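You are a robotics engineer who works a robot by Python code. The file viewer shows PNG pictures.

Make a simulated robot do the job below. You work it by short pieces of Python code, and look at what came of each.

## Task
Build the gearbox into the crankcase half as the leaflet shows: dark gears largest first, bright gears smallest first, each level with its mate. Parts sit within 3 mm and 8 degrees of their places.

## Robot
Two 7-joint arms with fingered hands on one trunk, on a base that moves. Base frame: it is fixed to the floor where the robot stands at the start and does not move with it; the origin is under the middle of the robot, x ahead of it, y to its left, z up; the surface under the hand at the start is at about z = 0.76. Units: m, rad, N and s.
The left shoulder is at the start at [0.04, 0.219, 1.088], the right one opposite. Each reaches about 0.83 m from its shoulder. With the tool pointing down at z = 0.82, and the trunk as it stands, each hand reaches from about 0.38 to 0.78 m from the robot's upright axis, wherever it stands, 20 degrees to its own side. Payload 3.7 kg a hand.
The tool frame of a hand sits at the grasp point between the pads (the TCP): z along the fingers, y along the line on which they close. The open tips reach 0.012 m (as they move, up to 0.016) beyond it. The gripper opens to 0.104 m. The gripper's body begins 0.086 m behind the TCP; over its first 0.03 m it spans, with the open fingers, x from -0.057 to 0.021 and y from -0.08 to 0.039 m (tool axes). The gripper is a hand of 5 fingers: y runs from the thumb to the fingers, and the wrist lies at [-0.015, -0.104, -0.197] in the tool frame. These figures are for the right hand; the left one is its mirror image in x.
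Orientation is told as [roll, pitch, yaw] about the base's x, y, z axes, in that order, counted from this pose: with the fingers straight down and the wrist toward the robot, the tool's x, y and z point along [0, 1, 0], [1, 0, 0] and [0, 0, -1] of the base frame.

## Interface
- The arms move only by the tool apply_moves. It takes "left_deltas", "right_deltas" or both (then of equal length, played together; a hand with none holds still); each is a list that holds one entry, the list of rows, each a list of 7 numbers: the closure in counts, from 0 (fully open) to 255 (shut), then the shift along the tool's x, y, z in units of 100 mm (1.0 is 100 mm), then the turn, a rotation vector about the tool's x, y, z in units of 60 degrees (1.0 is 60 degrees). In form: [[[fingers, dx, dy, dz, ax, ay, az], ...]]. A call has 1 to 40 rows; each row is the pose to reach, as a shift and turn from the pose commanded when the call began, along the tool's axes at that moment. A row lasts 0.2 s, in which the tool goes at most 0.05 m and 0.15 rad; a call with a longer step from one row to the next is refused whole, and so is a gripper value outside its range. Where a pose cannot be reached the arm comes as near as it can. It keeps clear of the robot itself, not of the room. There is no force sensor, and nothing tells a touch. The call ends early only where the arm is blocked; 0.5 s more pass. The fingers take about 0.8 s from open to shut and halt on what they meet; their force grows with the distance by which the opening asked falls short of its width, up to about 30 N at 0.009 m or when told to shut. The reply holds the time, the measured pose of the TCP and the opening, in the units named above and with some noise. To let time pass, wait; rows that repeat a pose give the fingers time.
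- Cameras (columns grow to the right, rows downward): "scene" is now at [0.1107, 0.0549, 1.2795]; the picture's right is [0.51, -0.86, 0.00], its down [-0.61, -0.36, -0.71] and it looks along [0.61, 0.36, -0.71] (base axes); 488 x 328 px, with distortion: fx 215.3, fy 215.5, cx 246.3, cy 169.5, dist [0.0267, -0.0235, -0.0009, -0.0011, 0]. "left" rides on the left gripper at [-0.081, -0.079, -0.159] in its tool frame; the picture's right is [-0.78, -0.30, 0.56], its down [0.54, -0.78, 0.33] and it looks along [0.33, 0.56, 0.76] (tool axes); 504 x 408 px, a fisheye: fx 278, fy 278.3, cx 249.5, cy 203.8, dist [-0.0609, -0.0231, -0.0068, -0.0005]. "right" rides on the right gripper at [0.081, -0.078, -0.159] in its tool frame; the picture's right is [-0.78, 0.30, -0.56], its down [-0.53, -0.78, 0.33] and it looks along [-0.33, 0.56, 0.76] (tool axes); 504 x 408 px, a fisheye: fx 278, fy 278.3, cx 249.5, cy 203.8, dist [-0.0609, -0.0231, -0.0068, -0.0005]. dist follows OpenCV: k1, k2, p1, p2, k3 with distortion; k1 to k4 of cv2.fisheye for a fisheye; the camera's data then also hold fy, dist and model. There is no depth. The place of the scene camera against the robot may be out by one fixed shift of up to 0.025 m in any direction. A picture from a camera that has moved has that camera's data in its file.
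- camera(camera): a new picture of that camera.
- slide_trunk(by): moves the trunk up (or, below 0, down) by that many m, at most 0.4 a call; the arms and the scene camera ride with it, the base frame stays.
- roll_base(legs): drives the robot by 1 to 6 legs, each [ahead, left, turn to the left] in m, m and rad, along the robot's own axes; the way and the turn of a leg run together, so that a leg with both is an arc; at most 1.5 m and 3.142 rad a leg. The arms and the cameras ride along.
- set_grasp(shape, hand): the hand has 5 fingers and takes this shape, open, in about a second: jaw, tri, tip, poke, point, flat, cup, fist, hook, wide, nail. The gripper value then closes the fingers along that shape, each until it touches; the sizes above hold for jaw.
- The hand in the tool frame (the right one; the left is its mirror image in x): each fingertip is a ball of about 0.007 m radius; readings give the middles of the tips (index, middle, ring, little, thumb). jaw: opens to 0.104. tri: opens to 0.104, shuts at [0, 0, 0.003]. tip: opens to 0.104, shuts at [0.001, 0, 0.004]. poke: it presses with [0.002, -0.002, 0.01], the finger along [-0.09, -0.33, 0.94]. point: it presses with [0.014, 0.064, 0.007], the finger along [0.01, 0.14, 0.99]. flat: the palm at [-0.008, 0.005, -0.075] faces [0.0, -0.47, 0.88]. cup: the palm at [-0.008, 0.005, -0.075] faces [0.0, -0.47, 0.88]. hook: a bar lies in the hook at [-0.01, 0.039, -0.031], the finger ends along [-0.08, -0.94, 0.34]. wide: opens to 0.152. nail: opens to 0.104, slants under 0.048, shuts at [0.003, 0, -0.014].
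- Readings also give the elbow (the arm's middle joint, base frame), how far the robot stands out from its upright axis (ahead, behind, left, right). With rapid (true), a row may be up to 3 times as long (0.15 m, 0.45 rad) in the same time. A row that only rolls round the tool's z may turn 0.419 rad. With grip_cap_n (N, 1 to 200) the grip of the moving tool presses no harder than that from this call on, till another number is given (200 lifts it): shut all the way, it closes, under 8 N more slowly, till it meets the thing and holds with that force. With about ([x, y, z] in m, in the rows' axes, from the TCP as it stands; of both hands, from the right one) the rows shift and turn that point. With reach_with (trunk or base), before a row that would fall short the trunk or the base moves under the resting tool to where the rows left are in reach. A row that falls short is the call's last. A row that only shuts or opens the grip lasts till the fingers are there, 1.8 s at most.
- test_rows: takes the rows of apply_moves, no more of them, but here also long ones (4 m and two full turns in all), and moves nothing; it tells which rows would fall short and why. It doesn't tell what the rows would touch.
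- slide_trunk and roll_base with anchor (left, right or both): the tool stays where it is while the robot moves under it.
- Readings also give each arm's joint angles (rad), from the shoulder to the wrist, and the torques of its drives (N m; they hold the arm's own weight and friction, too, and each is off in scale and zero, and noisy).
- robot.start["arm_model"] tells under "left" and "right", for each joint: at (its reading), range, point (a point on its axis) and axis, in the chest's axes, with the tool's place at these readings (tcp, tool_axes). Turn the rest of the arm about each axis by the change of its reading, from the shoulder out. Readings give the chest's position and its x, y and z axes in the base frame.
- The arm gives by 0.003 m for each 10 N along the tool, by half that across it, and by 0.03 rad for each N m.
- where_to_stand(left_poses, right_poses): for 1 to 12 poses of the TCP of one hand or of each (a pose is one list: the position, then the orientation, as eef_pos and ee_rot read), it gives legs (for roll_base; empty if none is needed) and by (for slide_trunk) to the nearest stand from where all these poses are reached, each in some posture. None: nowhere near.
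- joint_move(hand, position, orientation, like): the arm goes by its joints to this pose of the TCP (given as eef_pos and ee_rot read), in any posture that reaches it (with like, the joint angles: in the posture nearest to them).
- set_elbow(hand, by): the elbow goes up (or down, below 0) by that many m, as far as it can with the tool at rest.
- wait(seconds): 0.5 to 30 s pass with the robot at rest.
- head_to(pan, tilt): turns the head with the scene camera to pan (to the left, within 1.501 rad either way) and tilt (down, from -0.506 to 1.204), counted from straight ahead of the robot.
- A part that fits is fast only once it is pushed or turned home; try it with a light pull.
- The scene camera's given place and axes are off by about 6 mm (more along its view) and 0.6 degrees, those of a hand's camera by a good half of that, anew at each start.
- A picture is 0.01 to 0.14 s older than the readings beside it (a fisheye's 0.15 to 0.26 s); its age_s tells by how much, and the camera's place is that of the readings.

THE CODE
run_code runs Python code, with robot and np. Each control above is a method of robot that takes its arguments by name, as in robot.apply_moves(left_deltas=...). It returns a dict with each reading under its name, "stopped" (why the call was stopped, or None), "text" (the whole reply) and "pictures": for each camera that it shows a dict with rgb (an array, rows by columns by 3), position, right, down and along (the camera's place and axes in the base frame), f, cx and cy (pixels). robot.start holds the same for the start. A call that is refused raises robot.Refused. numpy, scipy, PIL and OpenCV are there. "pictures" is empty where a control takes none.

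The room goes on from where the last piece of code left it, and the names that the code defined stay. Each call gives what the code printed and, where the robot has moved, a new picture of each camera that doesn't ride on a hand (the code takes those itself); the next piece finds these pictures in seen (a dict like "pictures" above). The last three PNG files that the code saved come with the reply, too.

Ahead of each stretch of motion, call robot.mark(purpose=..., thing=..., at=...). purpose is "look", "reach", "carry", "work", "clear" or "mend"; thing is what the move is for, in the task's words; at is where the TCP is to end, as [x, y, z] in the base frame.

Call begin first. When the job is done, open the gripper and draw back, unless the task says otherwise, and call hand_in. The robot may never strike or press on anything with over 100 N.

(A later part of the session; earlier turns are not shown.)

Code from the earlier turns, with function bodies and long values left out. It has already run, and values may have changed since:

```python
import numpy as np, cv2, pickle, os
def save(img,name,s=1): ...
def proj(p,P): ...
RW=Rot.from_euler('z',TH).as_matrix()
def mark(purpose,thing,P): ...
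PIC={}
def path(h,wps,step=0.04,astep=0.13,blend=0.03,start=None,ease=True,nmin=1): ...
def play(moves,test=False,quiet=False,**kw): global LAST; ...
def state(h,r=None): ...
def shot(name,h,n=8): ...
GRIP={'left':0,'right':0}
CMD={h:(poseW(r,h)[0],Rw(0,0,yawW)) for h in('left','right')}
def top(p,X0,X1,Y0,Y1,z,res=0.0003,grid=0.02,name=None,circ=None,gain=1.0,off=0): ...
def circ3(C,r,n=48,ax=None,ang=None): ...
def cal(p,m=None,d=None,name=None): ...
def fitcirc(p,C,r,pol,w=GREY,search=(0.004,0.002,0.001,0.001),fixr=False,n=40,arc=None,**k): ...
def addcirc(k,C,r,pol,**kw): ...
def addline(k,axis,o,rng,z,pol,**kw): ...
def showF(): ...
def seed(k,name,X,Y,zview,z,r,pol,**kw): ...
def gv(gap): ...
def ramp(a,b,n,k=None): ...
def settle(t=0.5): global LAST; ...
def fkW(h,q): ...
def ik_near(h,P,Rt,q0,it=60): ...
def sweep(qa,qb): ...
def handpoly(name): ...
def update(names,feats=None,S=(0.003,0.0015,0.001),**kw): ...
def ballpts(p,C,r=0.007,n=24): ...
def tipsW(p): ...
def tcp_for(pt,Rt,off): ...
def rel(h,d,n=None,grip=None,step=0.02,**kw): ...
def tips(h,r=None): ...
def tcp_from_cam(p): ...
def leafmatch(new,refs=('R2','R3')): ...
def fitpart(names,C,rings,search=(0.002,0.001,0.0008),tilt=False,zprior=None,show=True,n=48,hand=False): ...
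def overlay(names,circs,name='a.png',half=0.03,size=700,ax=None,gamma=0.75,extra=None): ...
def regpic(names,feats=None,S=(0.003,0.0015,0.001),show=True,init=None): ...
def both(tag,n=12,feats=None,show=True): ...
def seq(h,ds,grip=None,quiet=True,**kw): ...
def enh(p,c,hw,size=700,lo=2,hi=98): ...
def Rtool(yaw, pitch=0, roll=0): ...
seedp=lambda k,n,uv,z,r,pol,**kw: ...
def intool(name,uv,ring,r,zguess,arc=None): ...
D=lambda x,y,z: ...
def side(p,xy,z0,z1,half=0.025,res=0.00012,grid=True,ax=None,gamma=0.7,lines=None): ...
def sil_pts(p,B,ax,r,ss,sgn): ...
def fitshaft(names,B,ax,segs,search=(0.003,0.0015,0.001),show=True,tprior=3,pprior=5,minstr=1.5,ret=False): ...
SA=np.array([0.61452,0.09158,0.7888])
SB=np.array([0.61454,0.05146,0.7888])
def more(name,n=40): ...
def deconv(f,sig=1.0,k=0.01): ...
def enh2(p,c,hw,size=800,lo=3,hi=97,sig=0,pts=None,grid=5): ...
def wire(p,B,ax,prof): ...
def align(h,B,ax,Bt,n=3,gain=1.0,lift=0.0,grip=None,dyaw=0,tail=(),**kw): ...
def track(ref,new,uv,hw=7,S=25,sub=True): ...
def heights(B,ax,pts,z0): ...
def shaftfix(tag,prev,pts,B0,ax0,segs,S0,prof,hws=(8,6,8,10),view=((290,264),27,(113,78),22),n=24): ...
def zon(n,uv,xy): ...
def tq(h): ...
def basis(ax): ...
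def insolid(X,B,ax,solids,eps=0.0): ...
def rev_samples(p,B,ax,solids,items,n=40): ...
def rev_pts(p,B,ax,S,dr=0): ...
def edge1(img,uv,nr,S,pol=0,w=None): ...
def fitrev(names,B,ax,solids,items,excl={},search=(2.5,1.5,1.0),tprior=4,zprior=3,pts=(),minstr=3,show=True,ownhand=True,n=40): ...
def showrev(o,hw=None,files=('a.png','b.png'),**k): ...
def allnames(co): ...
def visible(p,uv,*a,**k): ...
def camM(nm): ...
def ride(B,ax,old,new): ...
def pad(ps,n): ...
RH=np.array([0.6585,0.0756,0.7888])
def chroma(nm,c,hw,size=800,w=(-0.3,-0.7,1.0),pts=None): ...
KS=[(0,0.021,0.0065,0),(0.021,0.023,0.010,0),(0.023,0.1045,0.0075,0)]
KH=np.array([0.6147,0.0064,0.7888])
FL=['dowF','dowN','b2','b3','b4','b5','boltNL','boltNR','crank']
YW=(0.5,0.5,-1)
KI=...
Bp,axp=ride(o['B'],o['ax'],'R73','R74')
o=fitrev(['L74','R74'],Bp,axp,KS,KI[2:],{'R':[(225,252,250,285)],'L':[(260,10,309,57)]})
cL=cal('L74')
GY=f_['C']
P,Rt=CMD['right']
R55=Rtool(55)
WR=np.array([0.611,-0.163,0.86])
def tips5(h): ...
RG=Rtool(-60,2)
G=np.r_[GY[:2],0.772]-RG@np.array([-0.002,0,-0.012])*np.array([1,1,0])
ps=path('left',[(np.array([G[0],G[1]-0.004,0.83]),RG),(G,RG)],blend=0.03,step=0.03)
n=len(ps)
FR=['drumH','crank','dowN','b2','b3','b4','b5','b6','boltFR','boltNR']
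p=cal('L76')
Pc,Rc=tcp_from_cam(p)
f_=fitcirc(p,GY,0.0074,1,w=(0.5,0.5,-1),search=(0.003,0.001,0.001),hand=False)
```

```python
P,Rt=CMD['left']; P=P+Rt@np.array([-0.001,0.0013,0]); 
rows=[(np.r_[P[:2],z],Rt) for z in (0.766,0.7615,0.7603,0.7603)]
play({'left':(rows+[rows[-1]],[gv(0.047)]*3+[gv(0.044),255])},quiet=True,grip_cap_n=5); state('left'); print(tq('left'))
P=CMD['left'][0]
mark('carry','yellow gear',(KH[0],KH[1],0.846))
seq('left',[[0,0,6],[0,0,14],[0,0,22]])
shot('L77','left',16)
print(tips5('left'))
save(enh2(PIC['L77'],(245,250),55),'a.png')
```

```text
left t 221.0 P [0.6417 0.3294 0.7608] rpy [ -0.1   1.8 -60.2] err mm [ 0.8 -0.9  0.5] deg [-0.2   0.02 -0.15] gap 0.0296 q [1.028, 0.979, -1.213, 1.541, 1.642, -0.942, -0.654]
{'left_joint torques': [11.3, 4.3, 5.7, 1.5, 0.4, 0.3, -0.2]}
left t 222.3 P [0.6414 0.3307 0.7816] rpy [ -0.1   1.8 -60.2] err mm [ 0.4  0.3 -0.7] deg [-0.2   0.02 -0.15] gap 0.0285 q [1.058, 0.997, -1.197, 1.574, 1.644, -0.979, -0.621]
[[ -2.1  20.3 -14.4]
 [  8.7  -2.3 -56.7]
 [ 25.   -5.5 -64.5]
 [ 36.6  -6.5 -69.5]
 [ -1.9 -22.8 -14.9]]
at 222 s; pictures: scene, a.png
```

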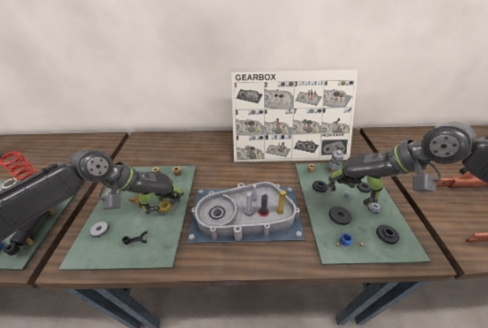

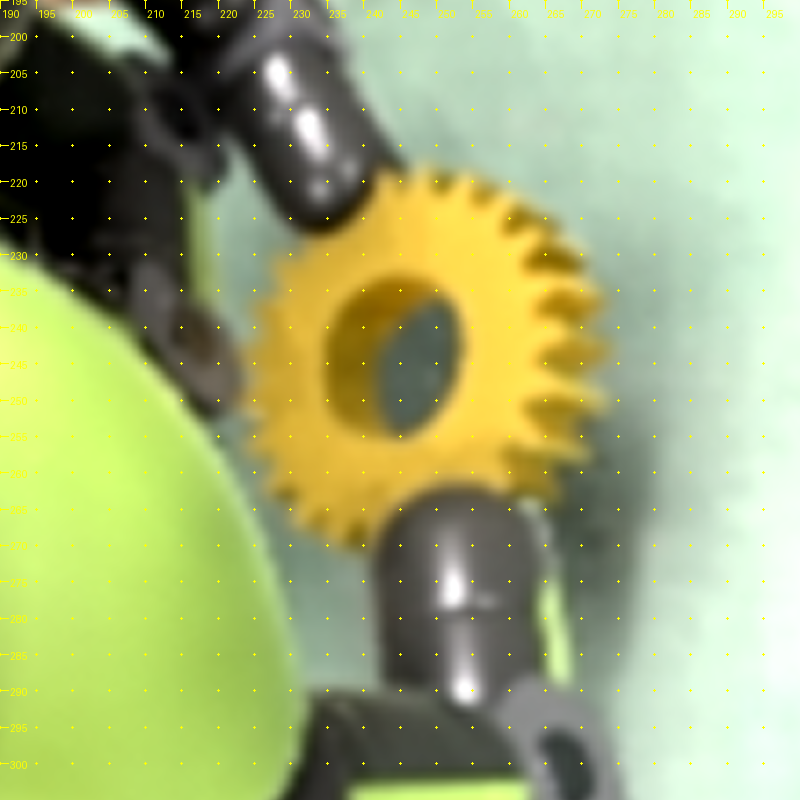

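```python
regpic(['L75'],feats=['dowF','dowN','b2','b3','b4','b5','boltNL','boltNR','crank'],show=False)
cL,cR=cal('L75'),cal('R76')
SH={}
for k,xy,zt,r_,w,pol in (('kick',KH,0.8722,0.0075,YW,-1),('out',SB,0.8548,0.008,None,1),('in',SA,0.869,0.0065,None,0),('rod',RH,0.8515,0.0045,None,0)):
    L_=zt-0.7888
    it=[('l',0.028,L_-0.002,r_,dict(w=w,pol=pol)),('c',L_,r_-0.0002,dict(w=w,pol=pol))]
    o_=fitrev(['L75','R76'],np.r_[xy[:2],0.7888],[0,0,1],[(0,L_,r_,0)],it,search=(1.5,1,1),tprior=0.7,zprior=1)
    T_=o_['B']+o_['ax']*L_; SH[k]=T_; print(k,np.round(T_,4),np.round((T_[:2]-xy[:2])*1e3,2))
    if k=='kick': showrev(o_)
p=cal('L77'); Pc,Rc=tcp_from_cam(p)
GS=[(0,0.008,0.017,0.0078)]
GI=[('c',0.008,0.0078,dict(inner=1,pol=1)),('c',0,0.0078,dict(inner=1,w=YW,pol=1))]
o=fitrev(['L77'],Pc+Rc@np.array([-0.002,-0.001,-0.007]),[0,0,1],GS,GI,search=(3,2,1),tprior=8,zprior=1)
print(np.round((o['B']-Pc)@Rc*1e3,1)); showrev(o,hw=35,files=('c.png',))
```

```text
B [0.61471 0.00635 0.78801] tilt deg [-0.05 -0.07] sd mm [0.16 0.29 0.13] [0.15 0.27] {'L75': (95, 95), 'R76': (96, 96)} dr [-0.1, -0.1, -0.1, 0.1]
kick [0.6146 0.0063 0.8714] [-0.07 -0.15]
B [0.61516 0.05137 0.78865] tilt deg [-0.12  0.11] sd mm [0.21 0.39 0.16] [0.24 0.43] {'L75': (68, 73), 'R76': (74, 75)} dr [-0.4, 0.2, -0.1, 0.3]
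out [0.615  0.0515 0.8547] [0.48 0.04]
B [0.61381 0.09185 0.78903] tilt deg [ 1.03 -0.17] sd mm [0.18 0.33 0.16] [0.18 0.32] {'L75': (76, 78), 'R76': (78, 86)} dr [0.2, -0.5, 0.0, -0.1]
in [0.6153 0.0916 0.8692] [0.73 0.03]
B [0.6584  0.07546 0.78842] tilt deg [0.38 0.31] sd mm [0.33 0.43 0.14] [0.36 0.46] {'L75': (61, 64), 'R76': (46, 53)} dr [0.3, 0.3, 0.4, 0.2]
rod [0.6588 0.0758 0.8511] [0.32 0.19]
B [0.63923 0.32697 0.78745] tilt deg [-0.05 -0.44] sd mm [0.72 0.21 0.98] [0.88 0.66] {'L77': (57, 57)} dr [-0.0, -0.3]
[-2.6  0.2 -7. ]
at 222 s; pictures: a.png, b.png, c.png
```

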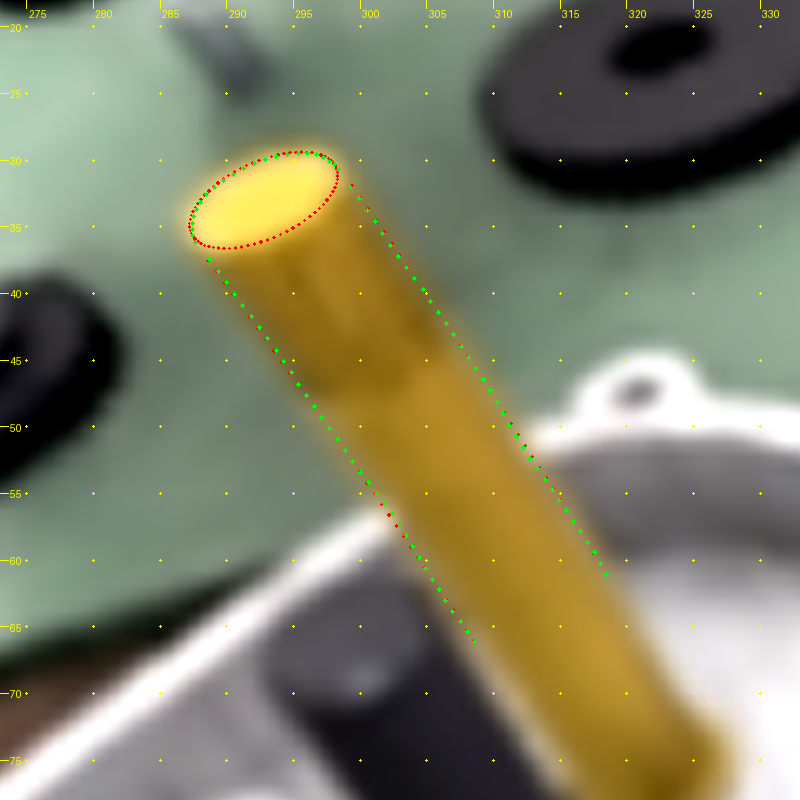

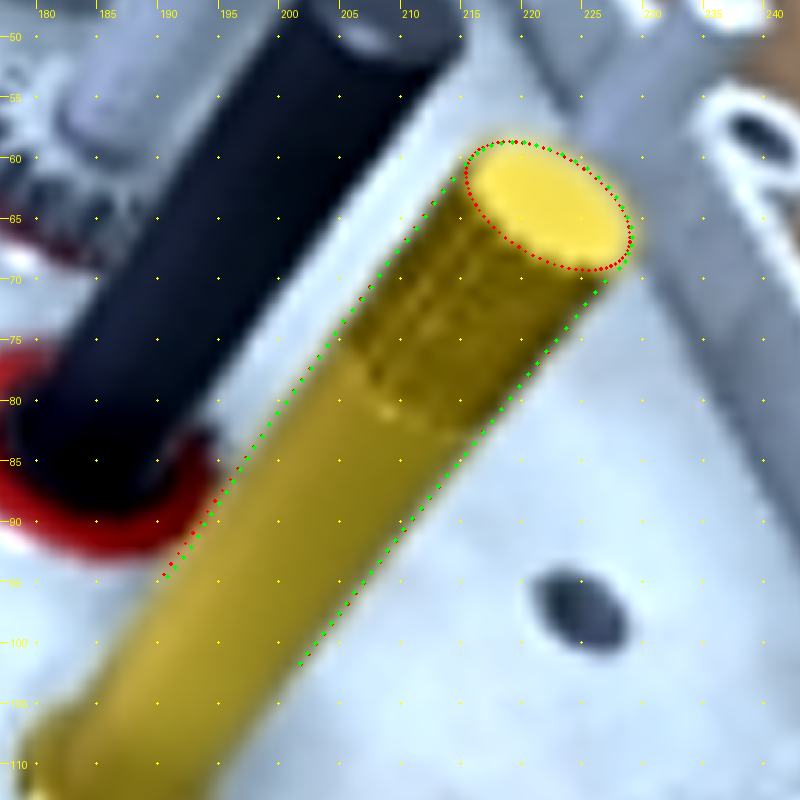

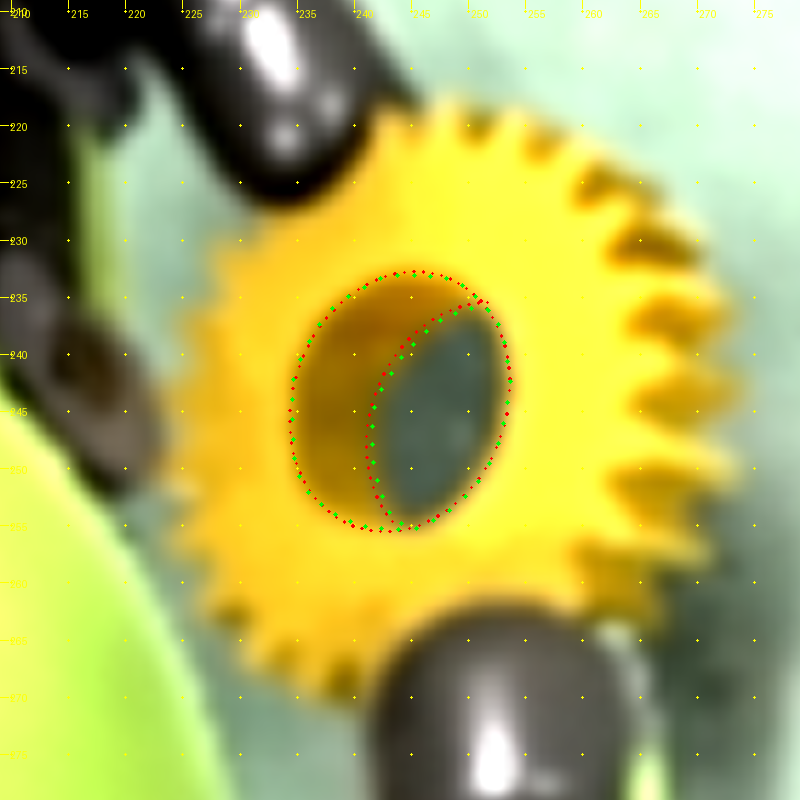

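```python
bt=(o['B']-Pc)@Rc; oG=o
Rt=Rtool(-35,2); H=SH['kick']+np.array([0,0,0.007])-Rt@bt
P,R0_=CMD['left']
ps=path('left',[(np.array([P[0],P[1]-0.01,0.86]),R0_),(np.array([0.63,0.20,0.90]),Rtool(-50,2)),(np.array([H[0],H[1],0.897]),Rt),(H,Rt)],blend=0.025,step=0.035)
print(np.round([p[0] for p in ps],3))
play({'left':(ps,None)},quiet=True); settle(); state('left')
shot('L78','left',24); shot('R78','right',24)
FL=['dowF','dowN','b2','b3','b4','b5','b6','boltNL','boltNR','boltFR','crank','drumH']
regpic(['L78'],feats=FL); regpic(['R78'],feats=FR)
save(PIC['L78']['rgb'],'c.png',2)
save(enh2(PIC['L78'],(255,250),42),'a.png'); save(enh2(PIC['R78'],(226,55),42),'b.png')
```

```text
[[0.641 0.328 0.798]
 [0.641 0.324 0.829]
 [0.64  0.315 0.856]
 [0.638 0.289 0.87 ]
 [0.635 0.259 0.88 ]
 [0.633 0.229 0.89 ]
 [0.63  0.199 0.898]
 [0.628 0.167 0.899]
 [0.625 0.136 0.899]
 [0.623 0.104 0.898]
 [0.62  0.072 0.898]
 [0.618 0.04  0.897]
 [0.616 0.015 0.891]
 [0.616 0.009 0.879]
 [0.616 0.009 0.871]]
left t 226.9 P [0.6151 0.0084 0.8719] rpy [ -0.1   2.1 -34.9] err mm [-0.6 -0.3  0.4] deg [-0.01  0.08  0.06] gap 0.027 q [1.34, 0.253, -1.368, 1.702, 0.922, -1.314, 0.827]
L78 [ 0.41  0.82 -0.07] [ 0.1  -0.02 -0.01] {'dowN': 1.6, 'b4': 3.3, 'b5': 7.6, 'boltNR': 6.7, 'boltFR': 0.6}
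R78 [0.2  0.49 0.05] [ 0.04 -0.05 -0.02] {'drumH': 8.7, 'crank': 6.2, 'dowN': 3.6, 'b3': 3.7, 'b4': 1.8, 'b5': 6.2, 'b6': 1.9, 'boltFR': 0.5, 'boltNR': 2.0}
at 227 s; pictures: scene, c.png, a.png, b.png
```

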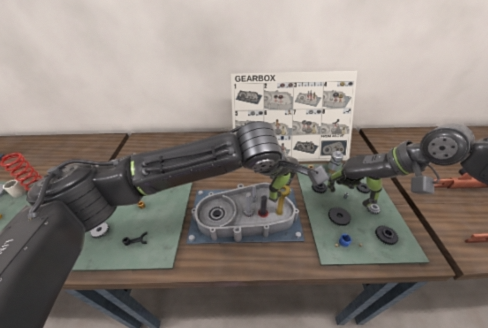

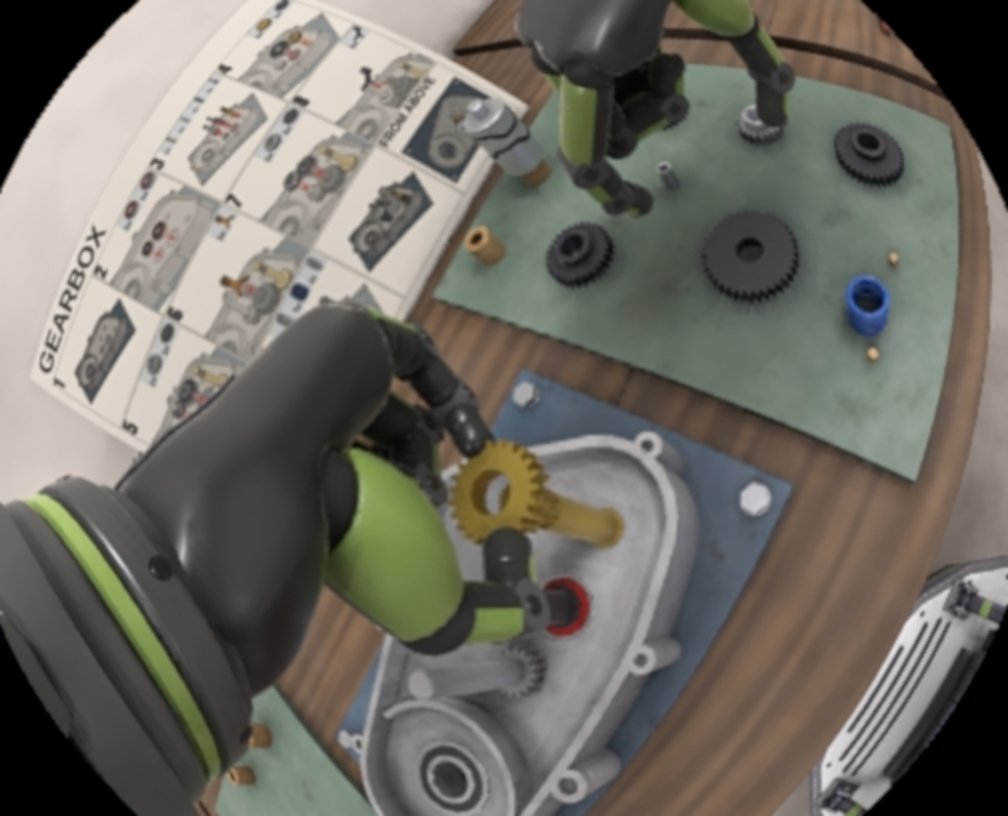

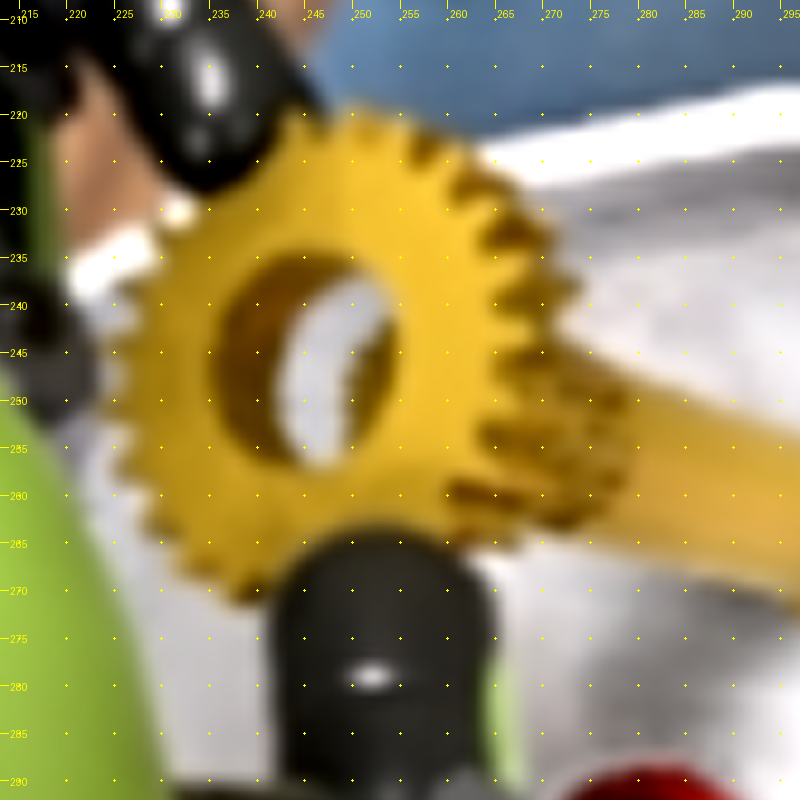

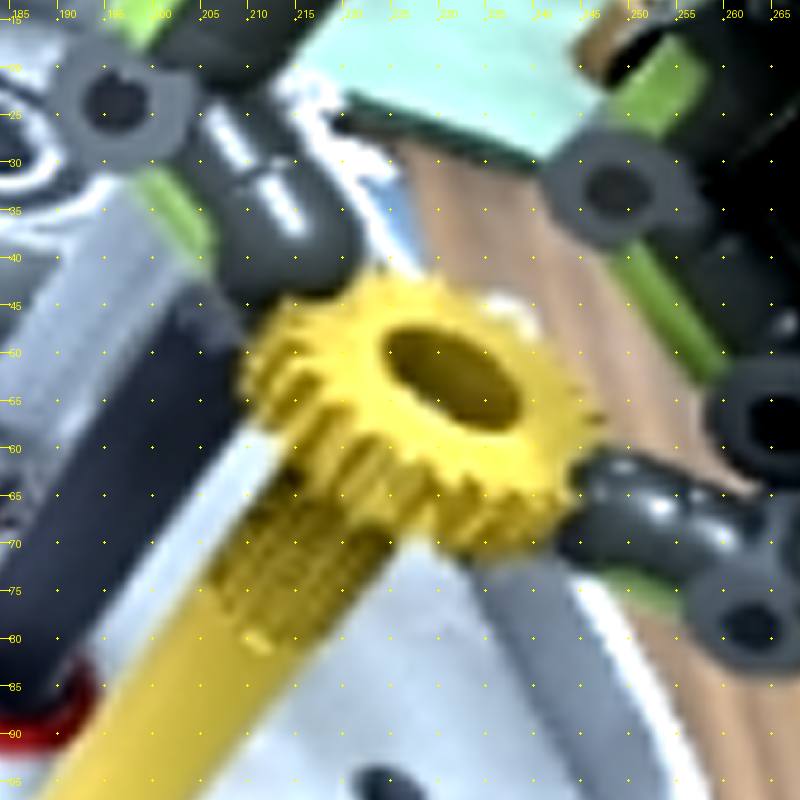

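```python
Bp,axp=ride(oG['B'],oG['ax'],'L77','L78')
GI=[('c',0.008,0.0078,dict(inner=1,pol=1)),('c',0,0.0078,dict(inner=1,w=YW,pol=1,pics='L'))]
o=fitrev(['L78','R78'],Bp,axp,GS,GI,search=(3,2,1),tprior=6,zprior=3)
showrev(o,hw=30)
it=[('l',0.012,0.058,0.0075,dict(w=YW,pol=-1))]
os_=fitrev(['L78','R78'],np.r_[KH[:2],0.7888],[0,0,1],[(0,0.0826,0.0075,0)],it,search=(1.5,1,1),tprior=0.5,zprior=0.1,excl={'L':[(240,235,279,275)]})
T_=os_['B']+os_['ax']*0.0826; print(np.round(T_,5), np.round((o['B']-T_)*1e3,2), np.round((o['B']-SH['kick'])*1e3,2))
print(proj(cal('L78'),circ3(SH['kick'],0.0075,12)).round(1))
```

```text
B [0.61495 0.0059  0.87914] tilt deg [-0.41 -0.26] sd mm [0.15 0.09 0.14] [0.77 0.66] {'L78': (49, 50), 'R78': (38, 40)} dr [0.1, 0.0, -0.1, 0.0]
B [0.6145  0.00635 0.7888 ] tilt deg [ 0.1  -0.02] sd mm [0.2  0.16 0.1 ] [0.29 0.26] {'L78': (48, 52), 'R78': (62, 62)} dr [-0.2, -0.1]
[0.61465 0.00632 0.8714 ] [ 0.29 -0.43  7.74] [ 0.31 -0.35  7.73]
[[249.8 245.6]
 [248.4 250.8]
 [249.3 255.7]
 [252.3 259.3]
 [256.7 260.4]
 [261.3 258.8]
 [264.8 254.7]
 [266.2 249.4]
 [265.1 244.3]
 [261.9 240.8]
 [257.5 239.9]
 [253.1 241.7]]
at 227 s; pictures: a.png, b.png
```

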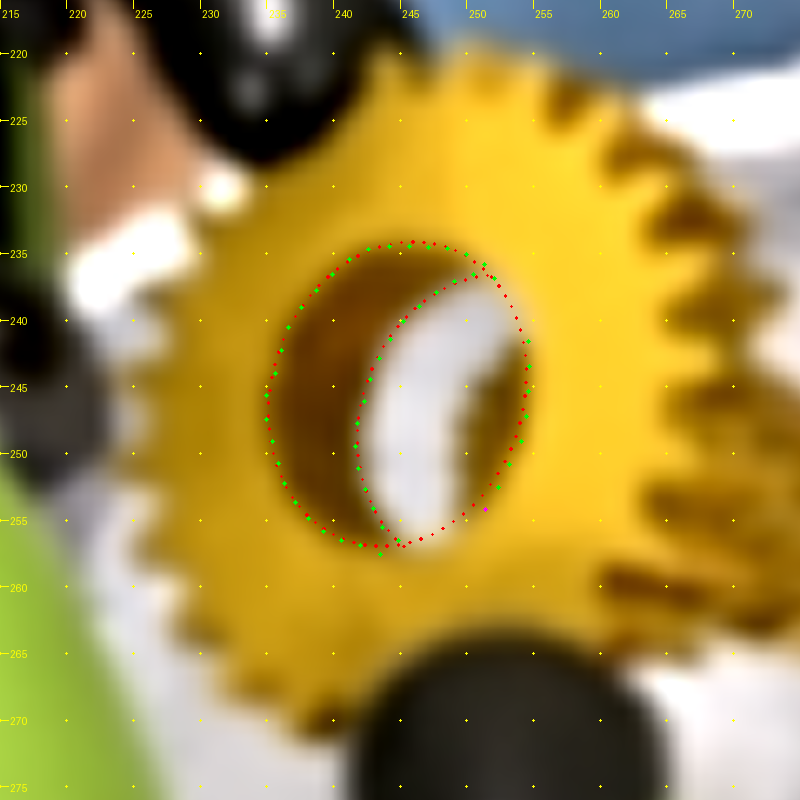

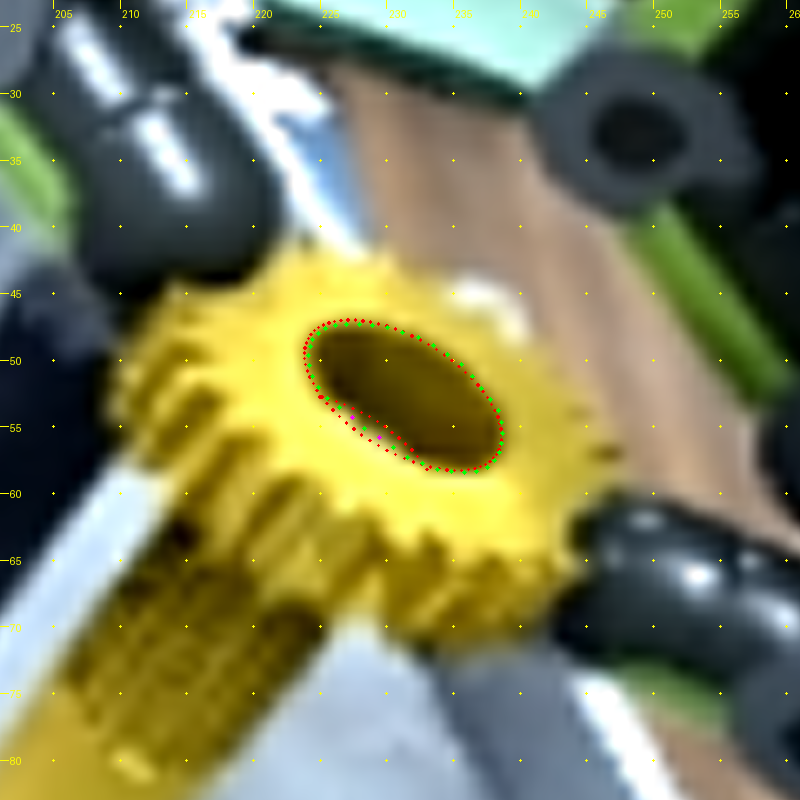

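```python
print(tq('left'))
seq('left',[[-0.3,0.4,-3],[-0.3,0.4,-6],[-0.3,0.4,-8.5],[-0.3,0.4,-11]])
print(tq('left'))
shot('L79','left',12); shot('R79','right',12)
regpic(['L79'],feats=FL,show=False); regpic(['R79'],feats=FR,show=False)
Bp,axp=ride(o['B'],o['ax'],'L78','L79'); print(np.round((Bp-SH['kick'])*1e3,2))
o2=fitrev(['L79','R79'],Bp,axp,GS,[('c',0.008,0.0078,dict(inner=1,pol=1))],search=(3,2,1),tprior=6,zprior=3); print(np.round((o2['B']-SH['kick'])*1e3,2))
save(enh2(PIC['L79'],(255,250),42),'a.png'); save(enh2(PIC['R79'],(222,60),42),'b.png')
```

```text
{'left_joint torques': [15.0, -0.8, 6.7, 1.3, -0.4, 0.6, -0.1]}
left t 228.7 P [0.6163 0.0099 0.8606] rpy [ -0.1   2.1 -35. ] err mm [0.8 0.9 0.1] deg [0.02 0.13 0.  ] gap 0.027 q [1.318, 0.257, -1.379, 1.7, 0.901, -1.297, 0.827]
{'left_joint torques': [14.6, -0.1, 6.9, 1.7, -0.4, 0.5, -0.1]}
[ 0.5   0.94 -4.28]
B [0.61503 0.0069  0.86673] tilt deg [0.61 2.4 ] sd mm [0.17 0.14 0.13] [0.89 0.91] {'L79': (40, 40), 'R79': (40, 40)} dr [0.1, 0.0]
[ 0.39  0.64 -4.68]
at 229 s; pictures: scene, a.png, b.png
```

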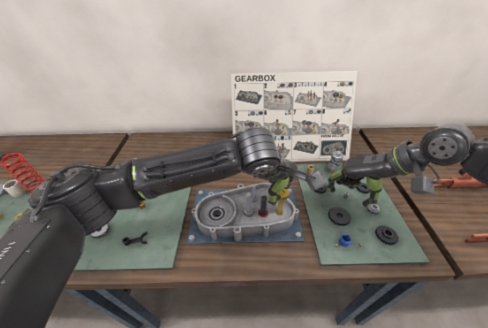

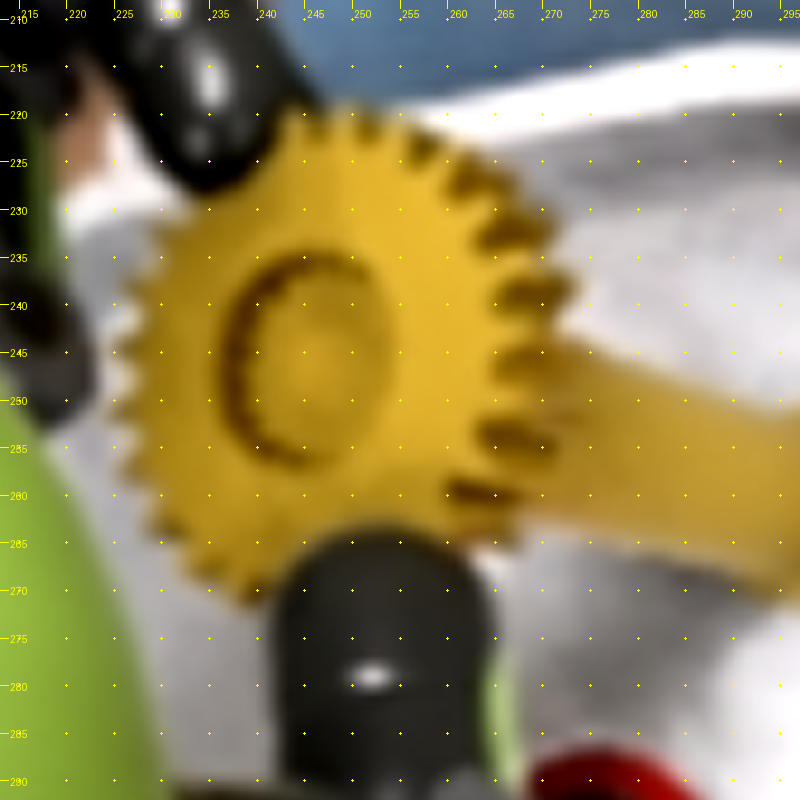

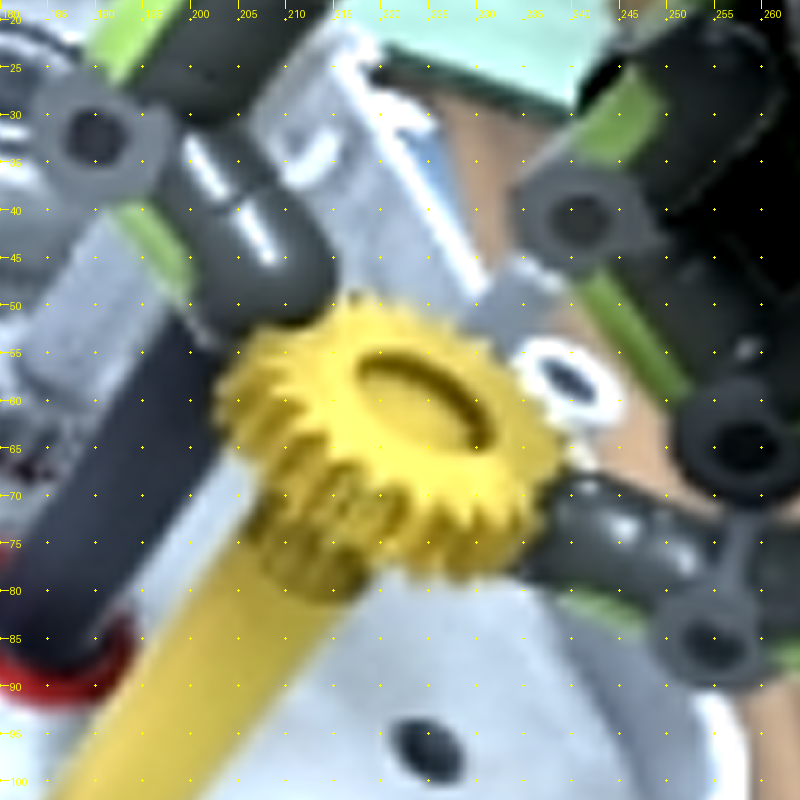

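```python
P,Rt=CMD['left']
rows=[(P+np.array(d)*1e-3,Rt) for d in ([-0.2,-0.3,-5],[-0.3,-0.5,-11],[-0.3,-0.5,-16],[-0.3,-0.5,-18],[-0.3,-0.5,-18])]
play({'left':(rows,[255]*4+[gv(0.046)])},quiet=True); settle(); state('left')
shot('L80','left',12); shot('R80','right',12)
save(enh2(PIC['L80'],(270,255),50),'a.png'); save(enh2(PIC['R80'],(205,80),50),'b.png')
```

```text
left t 231.2 P [0.6153 0.0093 0.844 ] rpy [ -0.1   2.1 -35. ] err mm [0.2 0.7 1.5] deg [0.02 0.13 0.  ] gap 0.0461 q [1.288, 0.258, -1.396, 1.691, 0.867, -1.272, 0.829]
at 231 s; pictures: scene, a.png, b.png
```

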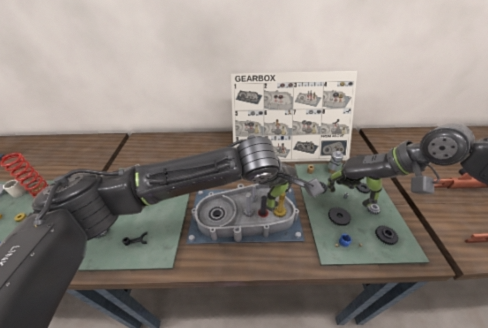

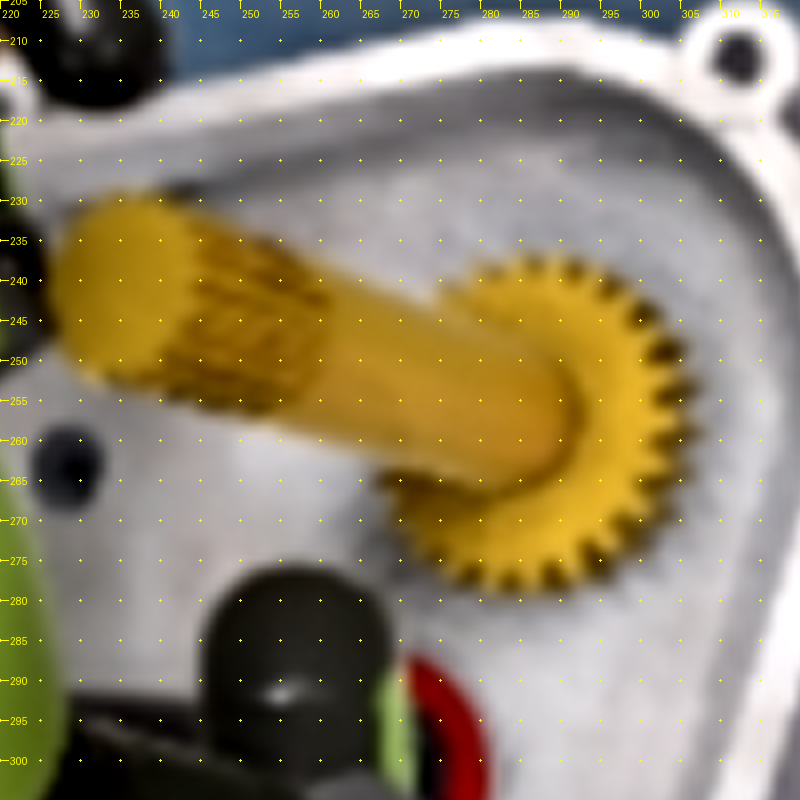

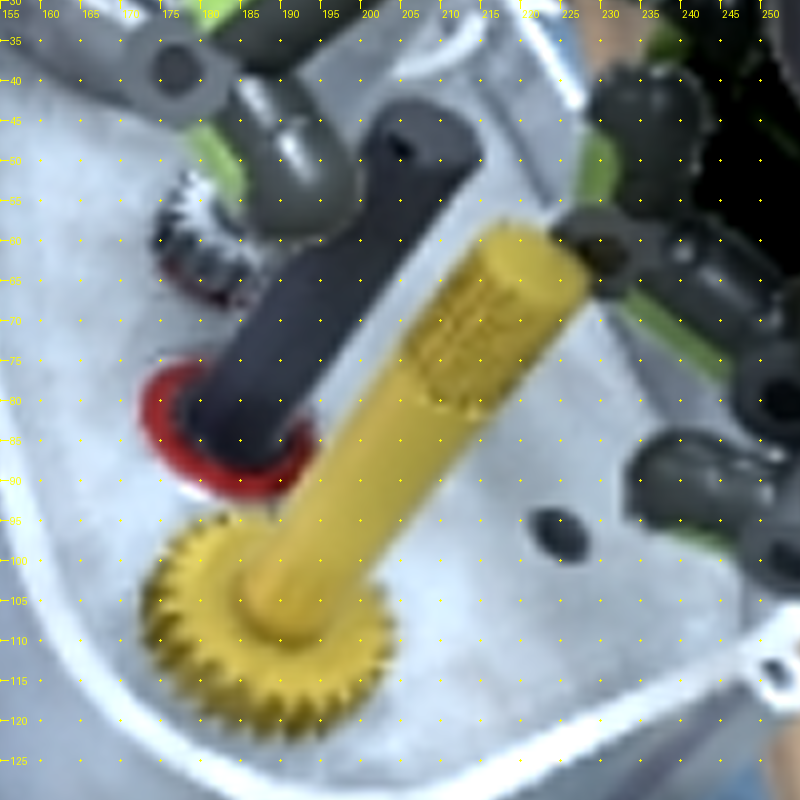

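```python
regpic(['L80'],feats=FL,show=False); regpic(['R80'],feats=FR,show=False)
print('yellow top mm',zon('R80',(189.6,104.8),KH[:2]))
cR=cal('R76')
f_=fitcirc(cR,np.array([0.611,-0.163,0.7752]),0.0083,1,search=(0.004,0.002,0.001,0.001),hand=False); print(np.round(f_['C'],4),f_['r'],f_['n'])
o_=fitrev(['L78','R76'],f_['C']-np.array([0,0,0.008]),[0,0,1],[(0,0.008,0.027,0.0083)],[('c',0.008,0.0083,dict(inner=1,pol=1))],tprior=0.3)
D1=f_['C']
P,Rt=CMD['left']; RL=Rtool(-60); WL=np.array([0.62,0.26,0.885])
pl=path('left',[(np.array([P[0],P[1],0.91]),Rt),(np.array([0.618,0.15,0.91]),Rtool(-50)),(WL,RL)],blend=0.02)
P,Rt=CMD['right']; CMD['right']=(P+np.array([-0.001,0.0015,0]),Rt)
RG=Rtool(55,2); G=np.r_[D1[:2],0.787]-RG@np.array([0.002,-0.001,-0.012])*np.array([1,1,0])
pr=path('right',[(G,RG)],nmin=len(pl)); n=max(len(pl),len(pr))
mark('reach','largest dark gear',np.r_[G[:2],0.76])
play({'left':(pad(pl,n),gv(0.046)),'right':(pad(pr,n),ramp(gv(0.066),gv(0.056),n,3))},quiet=True); settle(); state('left'); state('right')
print(tips5('right'))
shot('L81','left',12); shot('R81','right',16)
p=cal('R81'); Pc,Rc=tcp_from_cam(p)
f_=fitcirc(p,D1,0.0083,1,search=(0.004,0.002,0.001,0.001),hand=False); print(np.round(f_['C'],4),f_['r'],f_['n'],np.round((f_['C']-Pc)@Rc*1e3,1), np.round(Pc,4))
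save(enh2(PIC['R81'],(245,255),70),'a.png'); save(PIC['L81']['rgb'],'b.png',2)
```

```text
yellow top mm (np.float64(11.8), np.float64(0.92))
[ 0.6105 -0.1632  0.7752] 0.008482308347990703 40
B [ 0.61034 -0.16324  0.76759] tilt deg [ 0.02 -0.02] sd mm [0.14 0.1  0.25] [0.3 0.3] {'L78': (40, 40), 'R76': (38, 40)} dr [-0.1, 0.1]
left t 235.1 P [0.6213 0.2591 0.8852] rpy [  0.1  -0.1 -59.9] err mm [ 1.3 -0.9  0.2] deg [-0.04 -0.16  0.14] gap 0.0461 q [1.223, 0.962, -1.15, 1.805, 1.573, -1.114, -0.276]
right t 235.1 P [ 0.613  -0.1657  0.7864] rpy [ 0.1  2.  55. ] err mm [ 0.5 -1.8 -0.6] deg [ 0.03  0.05 -0.05] gap 0.0556 q [1.21, 1.086, -1.436, 1.724, 1.627, -0.843, -0.442]
[[ -0.2  34.2  -7.2]
 [ -9.   -5.2 -46.8]
 [-25.7  -7.6 -55.8]
 [-36.   -9.  -61.7]
 [ -0.7 -36.9  -8.7]]
[ 0.6114 -0.163   0.7752] 0.008511804584640128 40 [ 3.3  2.1 13.2] [ 0.6131 -0.1662  0.7884]
at 235 s; pictures: scene, a.png, b.png
```

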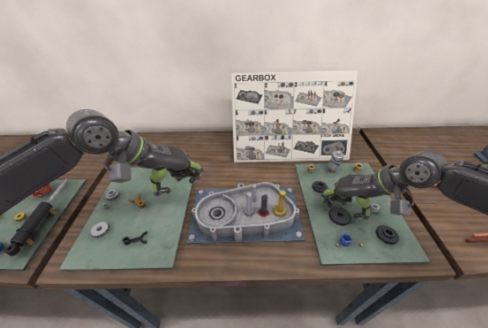

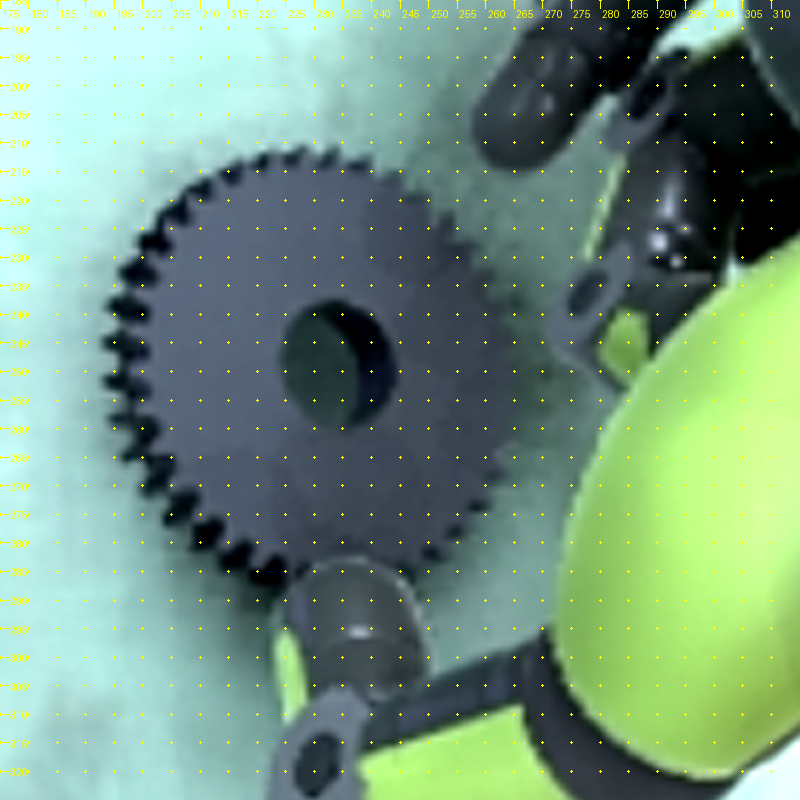

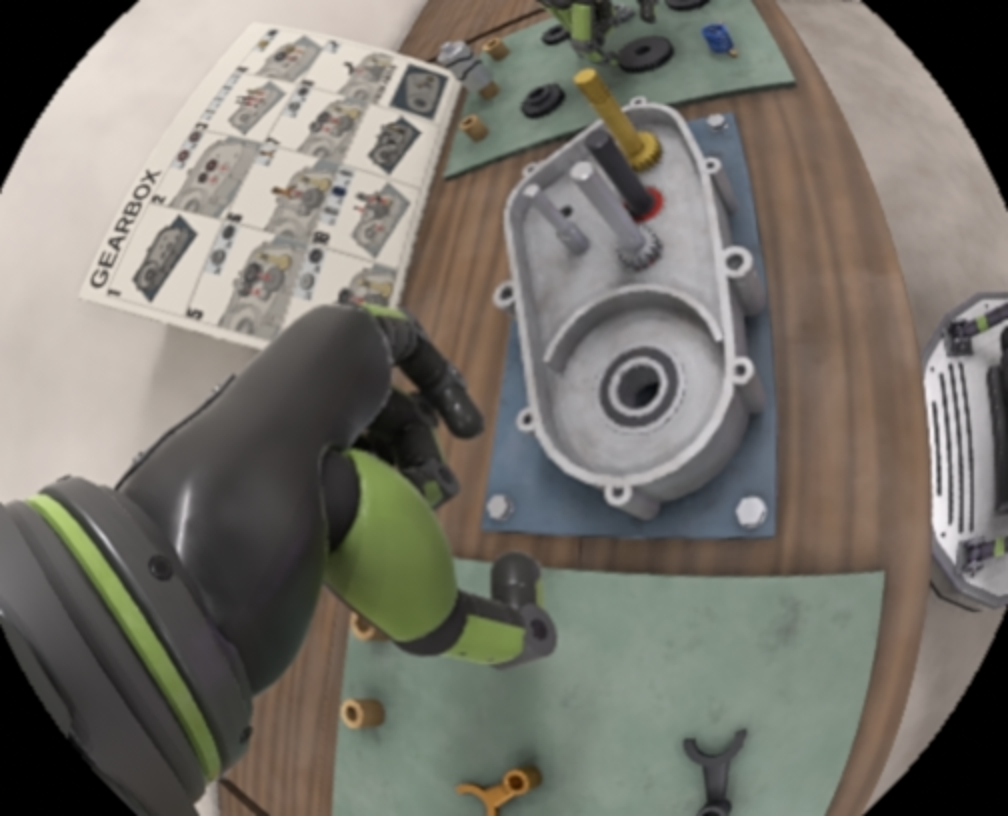

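```python
regpic(['R81'],feats=FR)
p=cal('R81'); Pc,Rc=tcp_from_cam(p)
f_=fitcirc(p,D1,0.0083,1,search=(0.004,0.002,0.001,0.001),hand=False); print(np.round(f_['C'],4),f_['r'],np.round((f_['C']-Pc)@Rc*1e3,1), np.round(Pc,4))
P,Rt=CMD['right']
Gf=f_['C']-Rc@np.array([0.0012,-0.0013,-0.0135])+(P-Pc); print(np.round(Gf,4),np.round((P-Pc)*1e3,1))
assert np.linalg.norm(Gf[:2]-P[:2])<0.007
zb=Gf[2]   # commanded height at which the tips' middles are level with the gear's top
rows=[(np.r_[Gf[:2],zb+d],Rt) for d in (0.017,0.009,0.0055,0.0055)]
play({'right':(rows,gv(0.056))},quiet=True); settle(); state('right'); print(tq('right'))
shot('R82','right',12); p=cal('R82'); Pc,Rc=tcp_from_cam(p)
f_=fitcirc(p,D1,0.0083,1,search=(0.004,0.002,0.001,0.001),hand=False); print(np.round((f_['C']-Pc)@Rc*1e3,1))
print(tips5('right'))
save(enh2(PIC['R82'],(250,250),62),'a.png')
```

```text
R81 [-0.09 -0.12 -0.19] [ 0.   -0.01 -0.04] {'drumH': 1.5, 'b4': 1.2, 'b5': 3.7, 'b6': 2.0, 'boltFR': 1.3, 'boltNR': 1.8}
[ 0.6112 -0.1632  0.7752] 0.008503172701068887 [ 3.3  2.  13. ] [ 0.6131 -0.1664  0.7883]
[ 0.612  -0.1608  0.7604] [-0.6  2.5 -1.3]
right t 236.9 P [ 0.6124 -0.1604  0.7692] rpy [-0.   1.8 55.1] err mm [0.4 0.4 3.3] deg [ 0.14 -0.1   0.13] gap 0.0556 q [1.171, 1.068, -1.443, 1.703, 1.609, -0.801, -0.452]
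{'right_joint torques': [11.2, 3.5, 5.7, 1.2, -0.1, 0.5, -0.1]}
[ 1.2 -1.1 -5.2]
[[ -0.2  32.5  -7.2]
 [ -9.7  -4.8 -47. ]
 [-25.5  -8.3 -55.8]
 [-36.7  -8.6 -61.8]
 [ -0.4 -36.6  -8.8]]
at 237 s; pictures: scene, a.png
```

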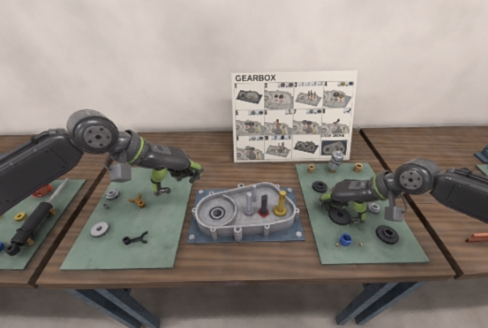

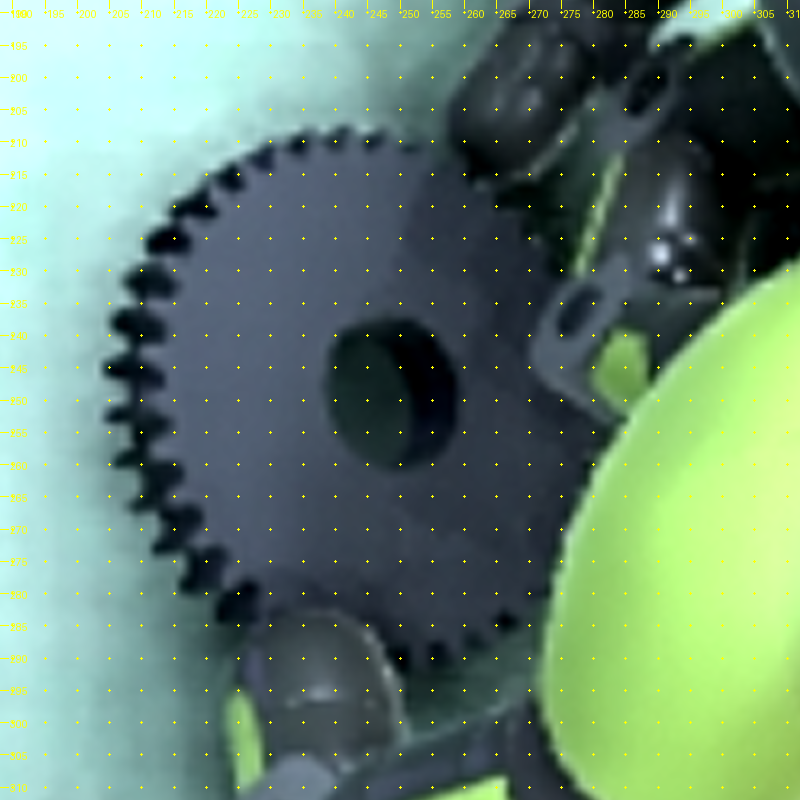

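```python
P,Rt=CMD['right']
rows=[(P+np.array([0,0,d]),Rt) for d in (-0.0005,-0.002,-0.0035)]
play({'right':(rows+[rows[-1]],[gv(0.0525),gv(0.049),gv(0.049),255])},quiet=True,grip_cap_n=7); settle(); state('right'); print(tq('right'))
shot('R83','right',12); p=cal('R83'); Pc,Rc=tcp_from_cam(p)
f_=fitcirc(p,D1,0.0083,1,search=(0.004,0.002,0.001,0.001),hand=False); print(np.round((f_['C']-Pc)@Rc*1e3,1))
print(tips5('right'))
save(enh2(PIC['R83'],(250,250),62),'a.png')
```

```text
right t 238.8 P [ 0.6142 -0.1604  0.7666] rpy [-0.1  1.5 55.1] err mm [2.2 0.3 4.2] deg [ 0.31 -0.35  0.13] gap 0.0532 q [1.166, 1.059, -1.443, 1.693, 1.606, -0.794, -0.454]
{'right_joint torques': [10.3, 3.5, 4.7, 1.0, -0.2, -0.0, -0.2]}
[ 2.4  0.3 -8.4]
[[  0.5  30.3  -9.7]
 [ -9.3  -3.2 -58.5]
 [-25.8  -4.6 -65.5]
 [-37.1  -5.7 -69.4]
 [ -1.  -34.5 -10.4]]
at 239 s; pictures: scene, a.png
```

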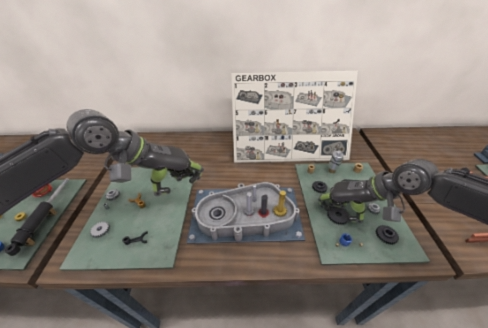

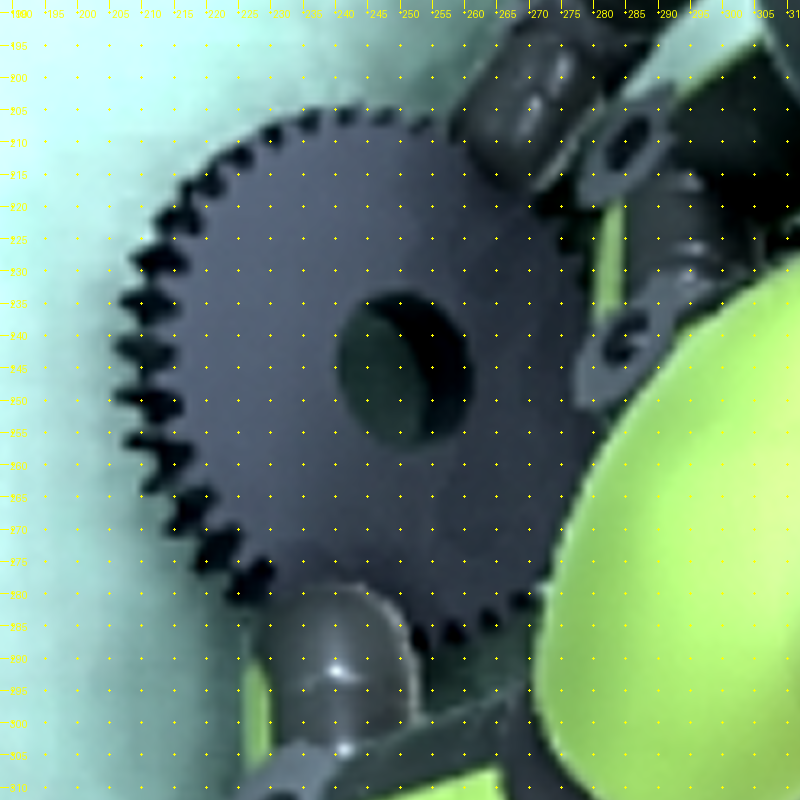

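```python
mark('carry','largest dark gear',(SB[0],SB[1],0.835))
seq('right',[[0,0,2],[0,0,3.5],[0,0,5],[0,0,9],[0,0,16]]); print(tq('right'))
shot('R84','right',12); p=cal('R84'); Pc,Rc=tcp_from_cam(p)
print(tips5('right'))
save(enh2(PIC['R84'],(245,250),62),'a.png')
shot('L84','left',16); save(enh2(PIC['L84'],(320,25),35),'b.png')
```

```text
right t 240.9 P [ 0.6107 -0.1628  0.7781] rpy [ 0.1  2.2 55.1] err mm [-1.3 -2.  -0.3] deg [-0.08  0.2   0.07] gap 0.0527 q [1.222, 1.079, -1.478, 1.723, 1.621, -0.812, -0.435]
{'right_joint torques': [13.0, 2.8, 7.4, 1.6, 0.3, 0.7, -0.1]}
[[ -0.9  28.5 -10.6]
 [ -9.3  -3.2 -58.5]
 [-25.8  -4.6 -65.5]
 [-37.1  -5.7 -69.4]
 [  0.3 -32.7 -10.5]]
at 241 s; pictures: scene, a.png, b.png
```

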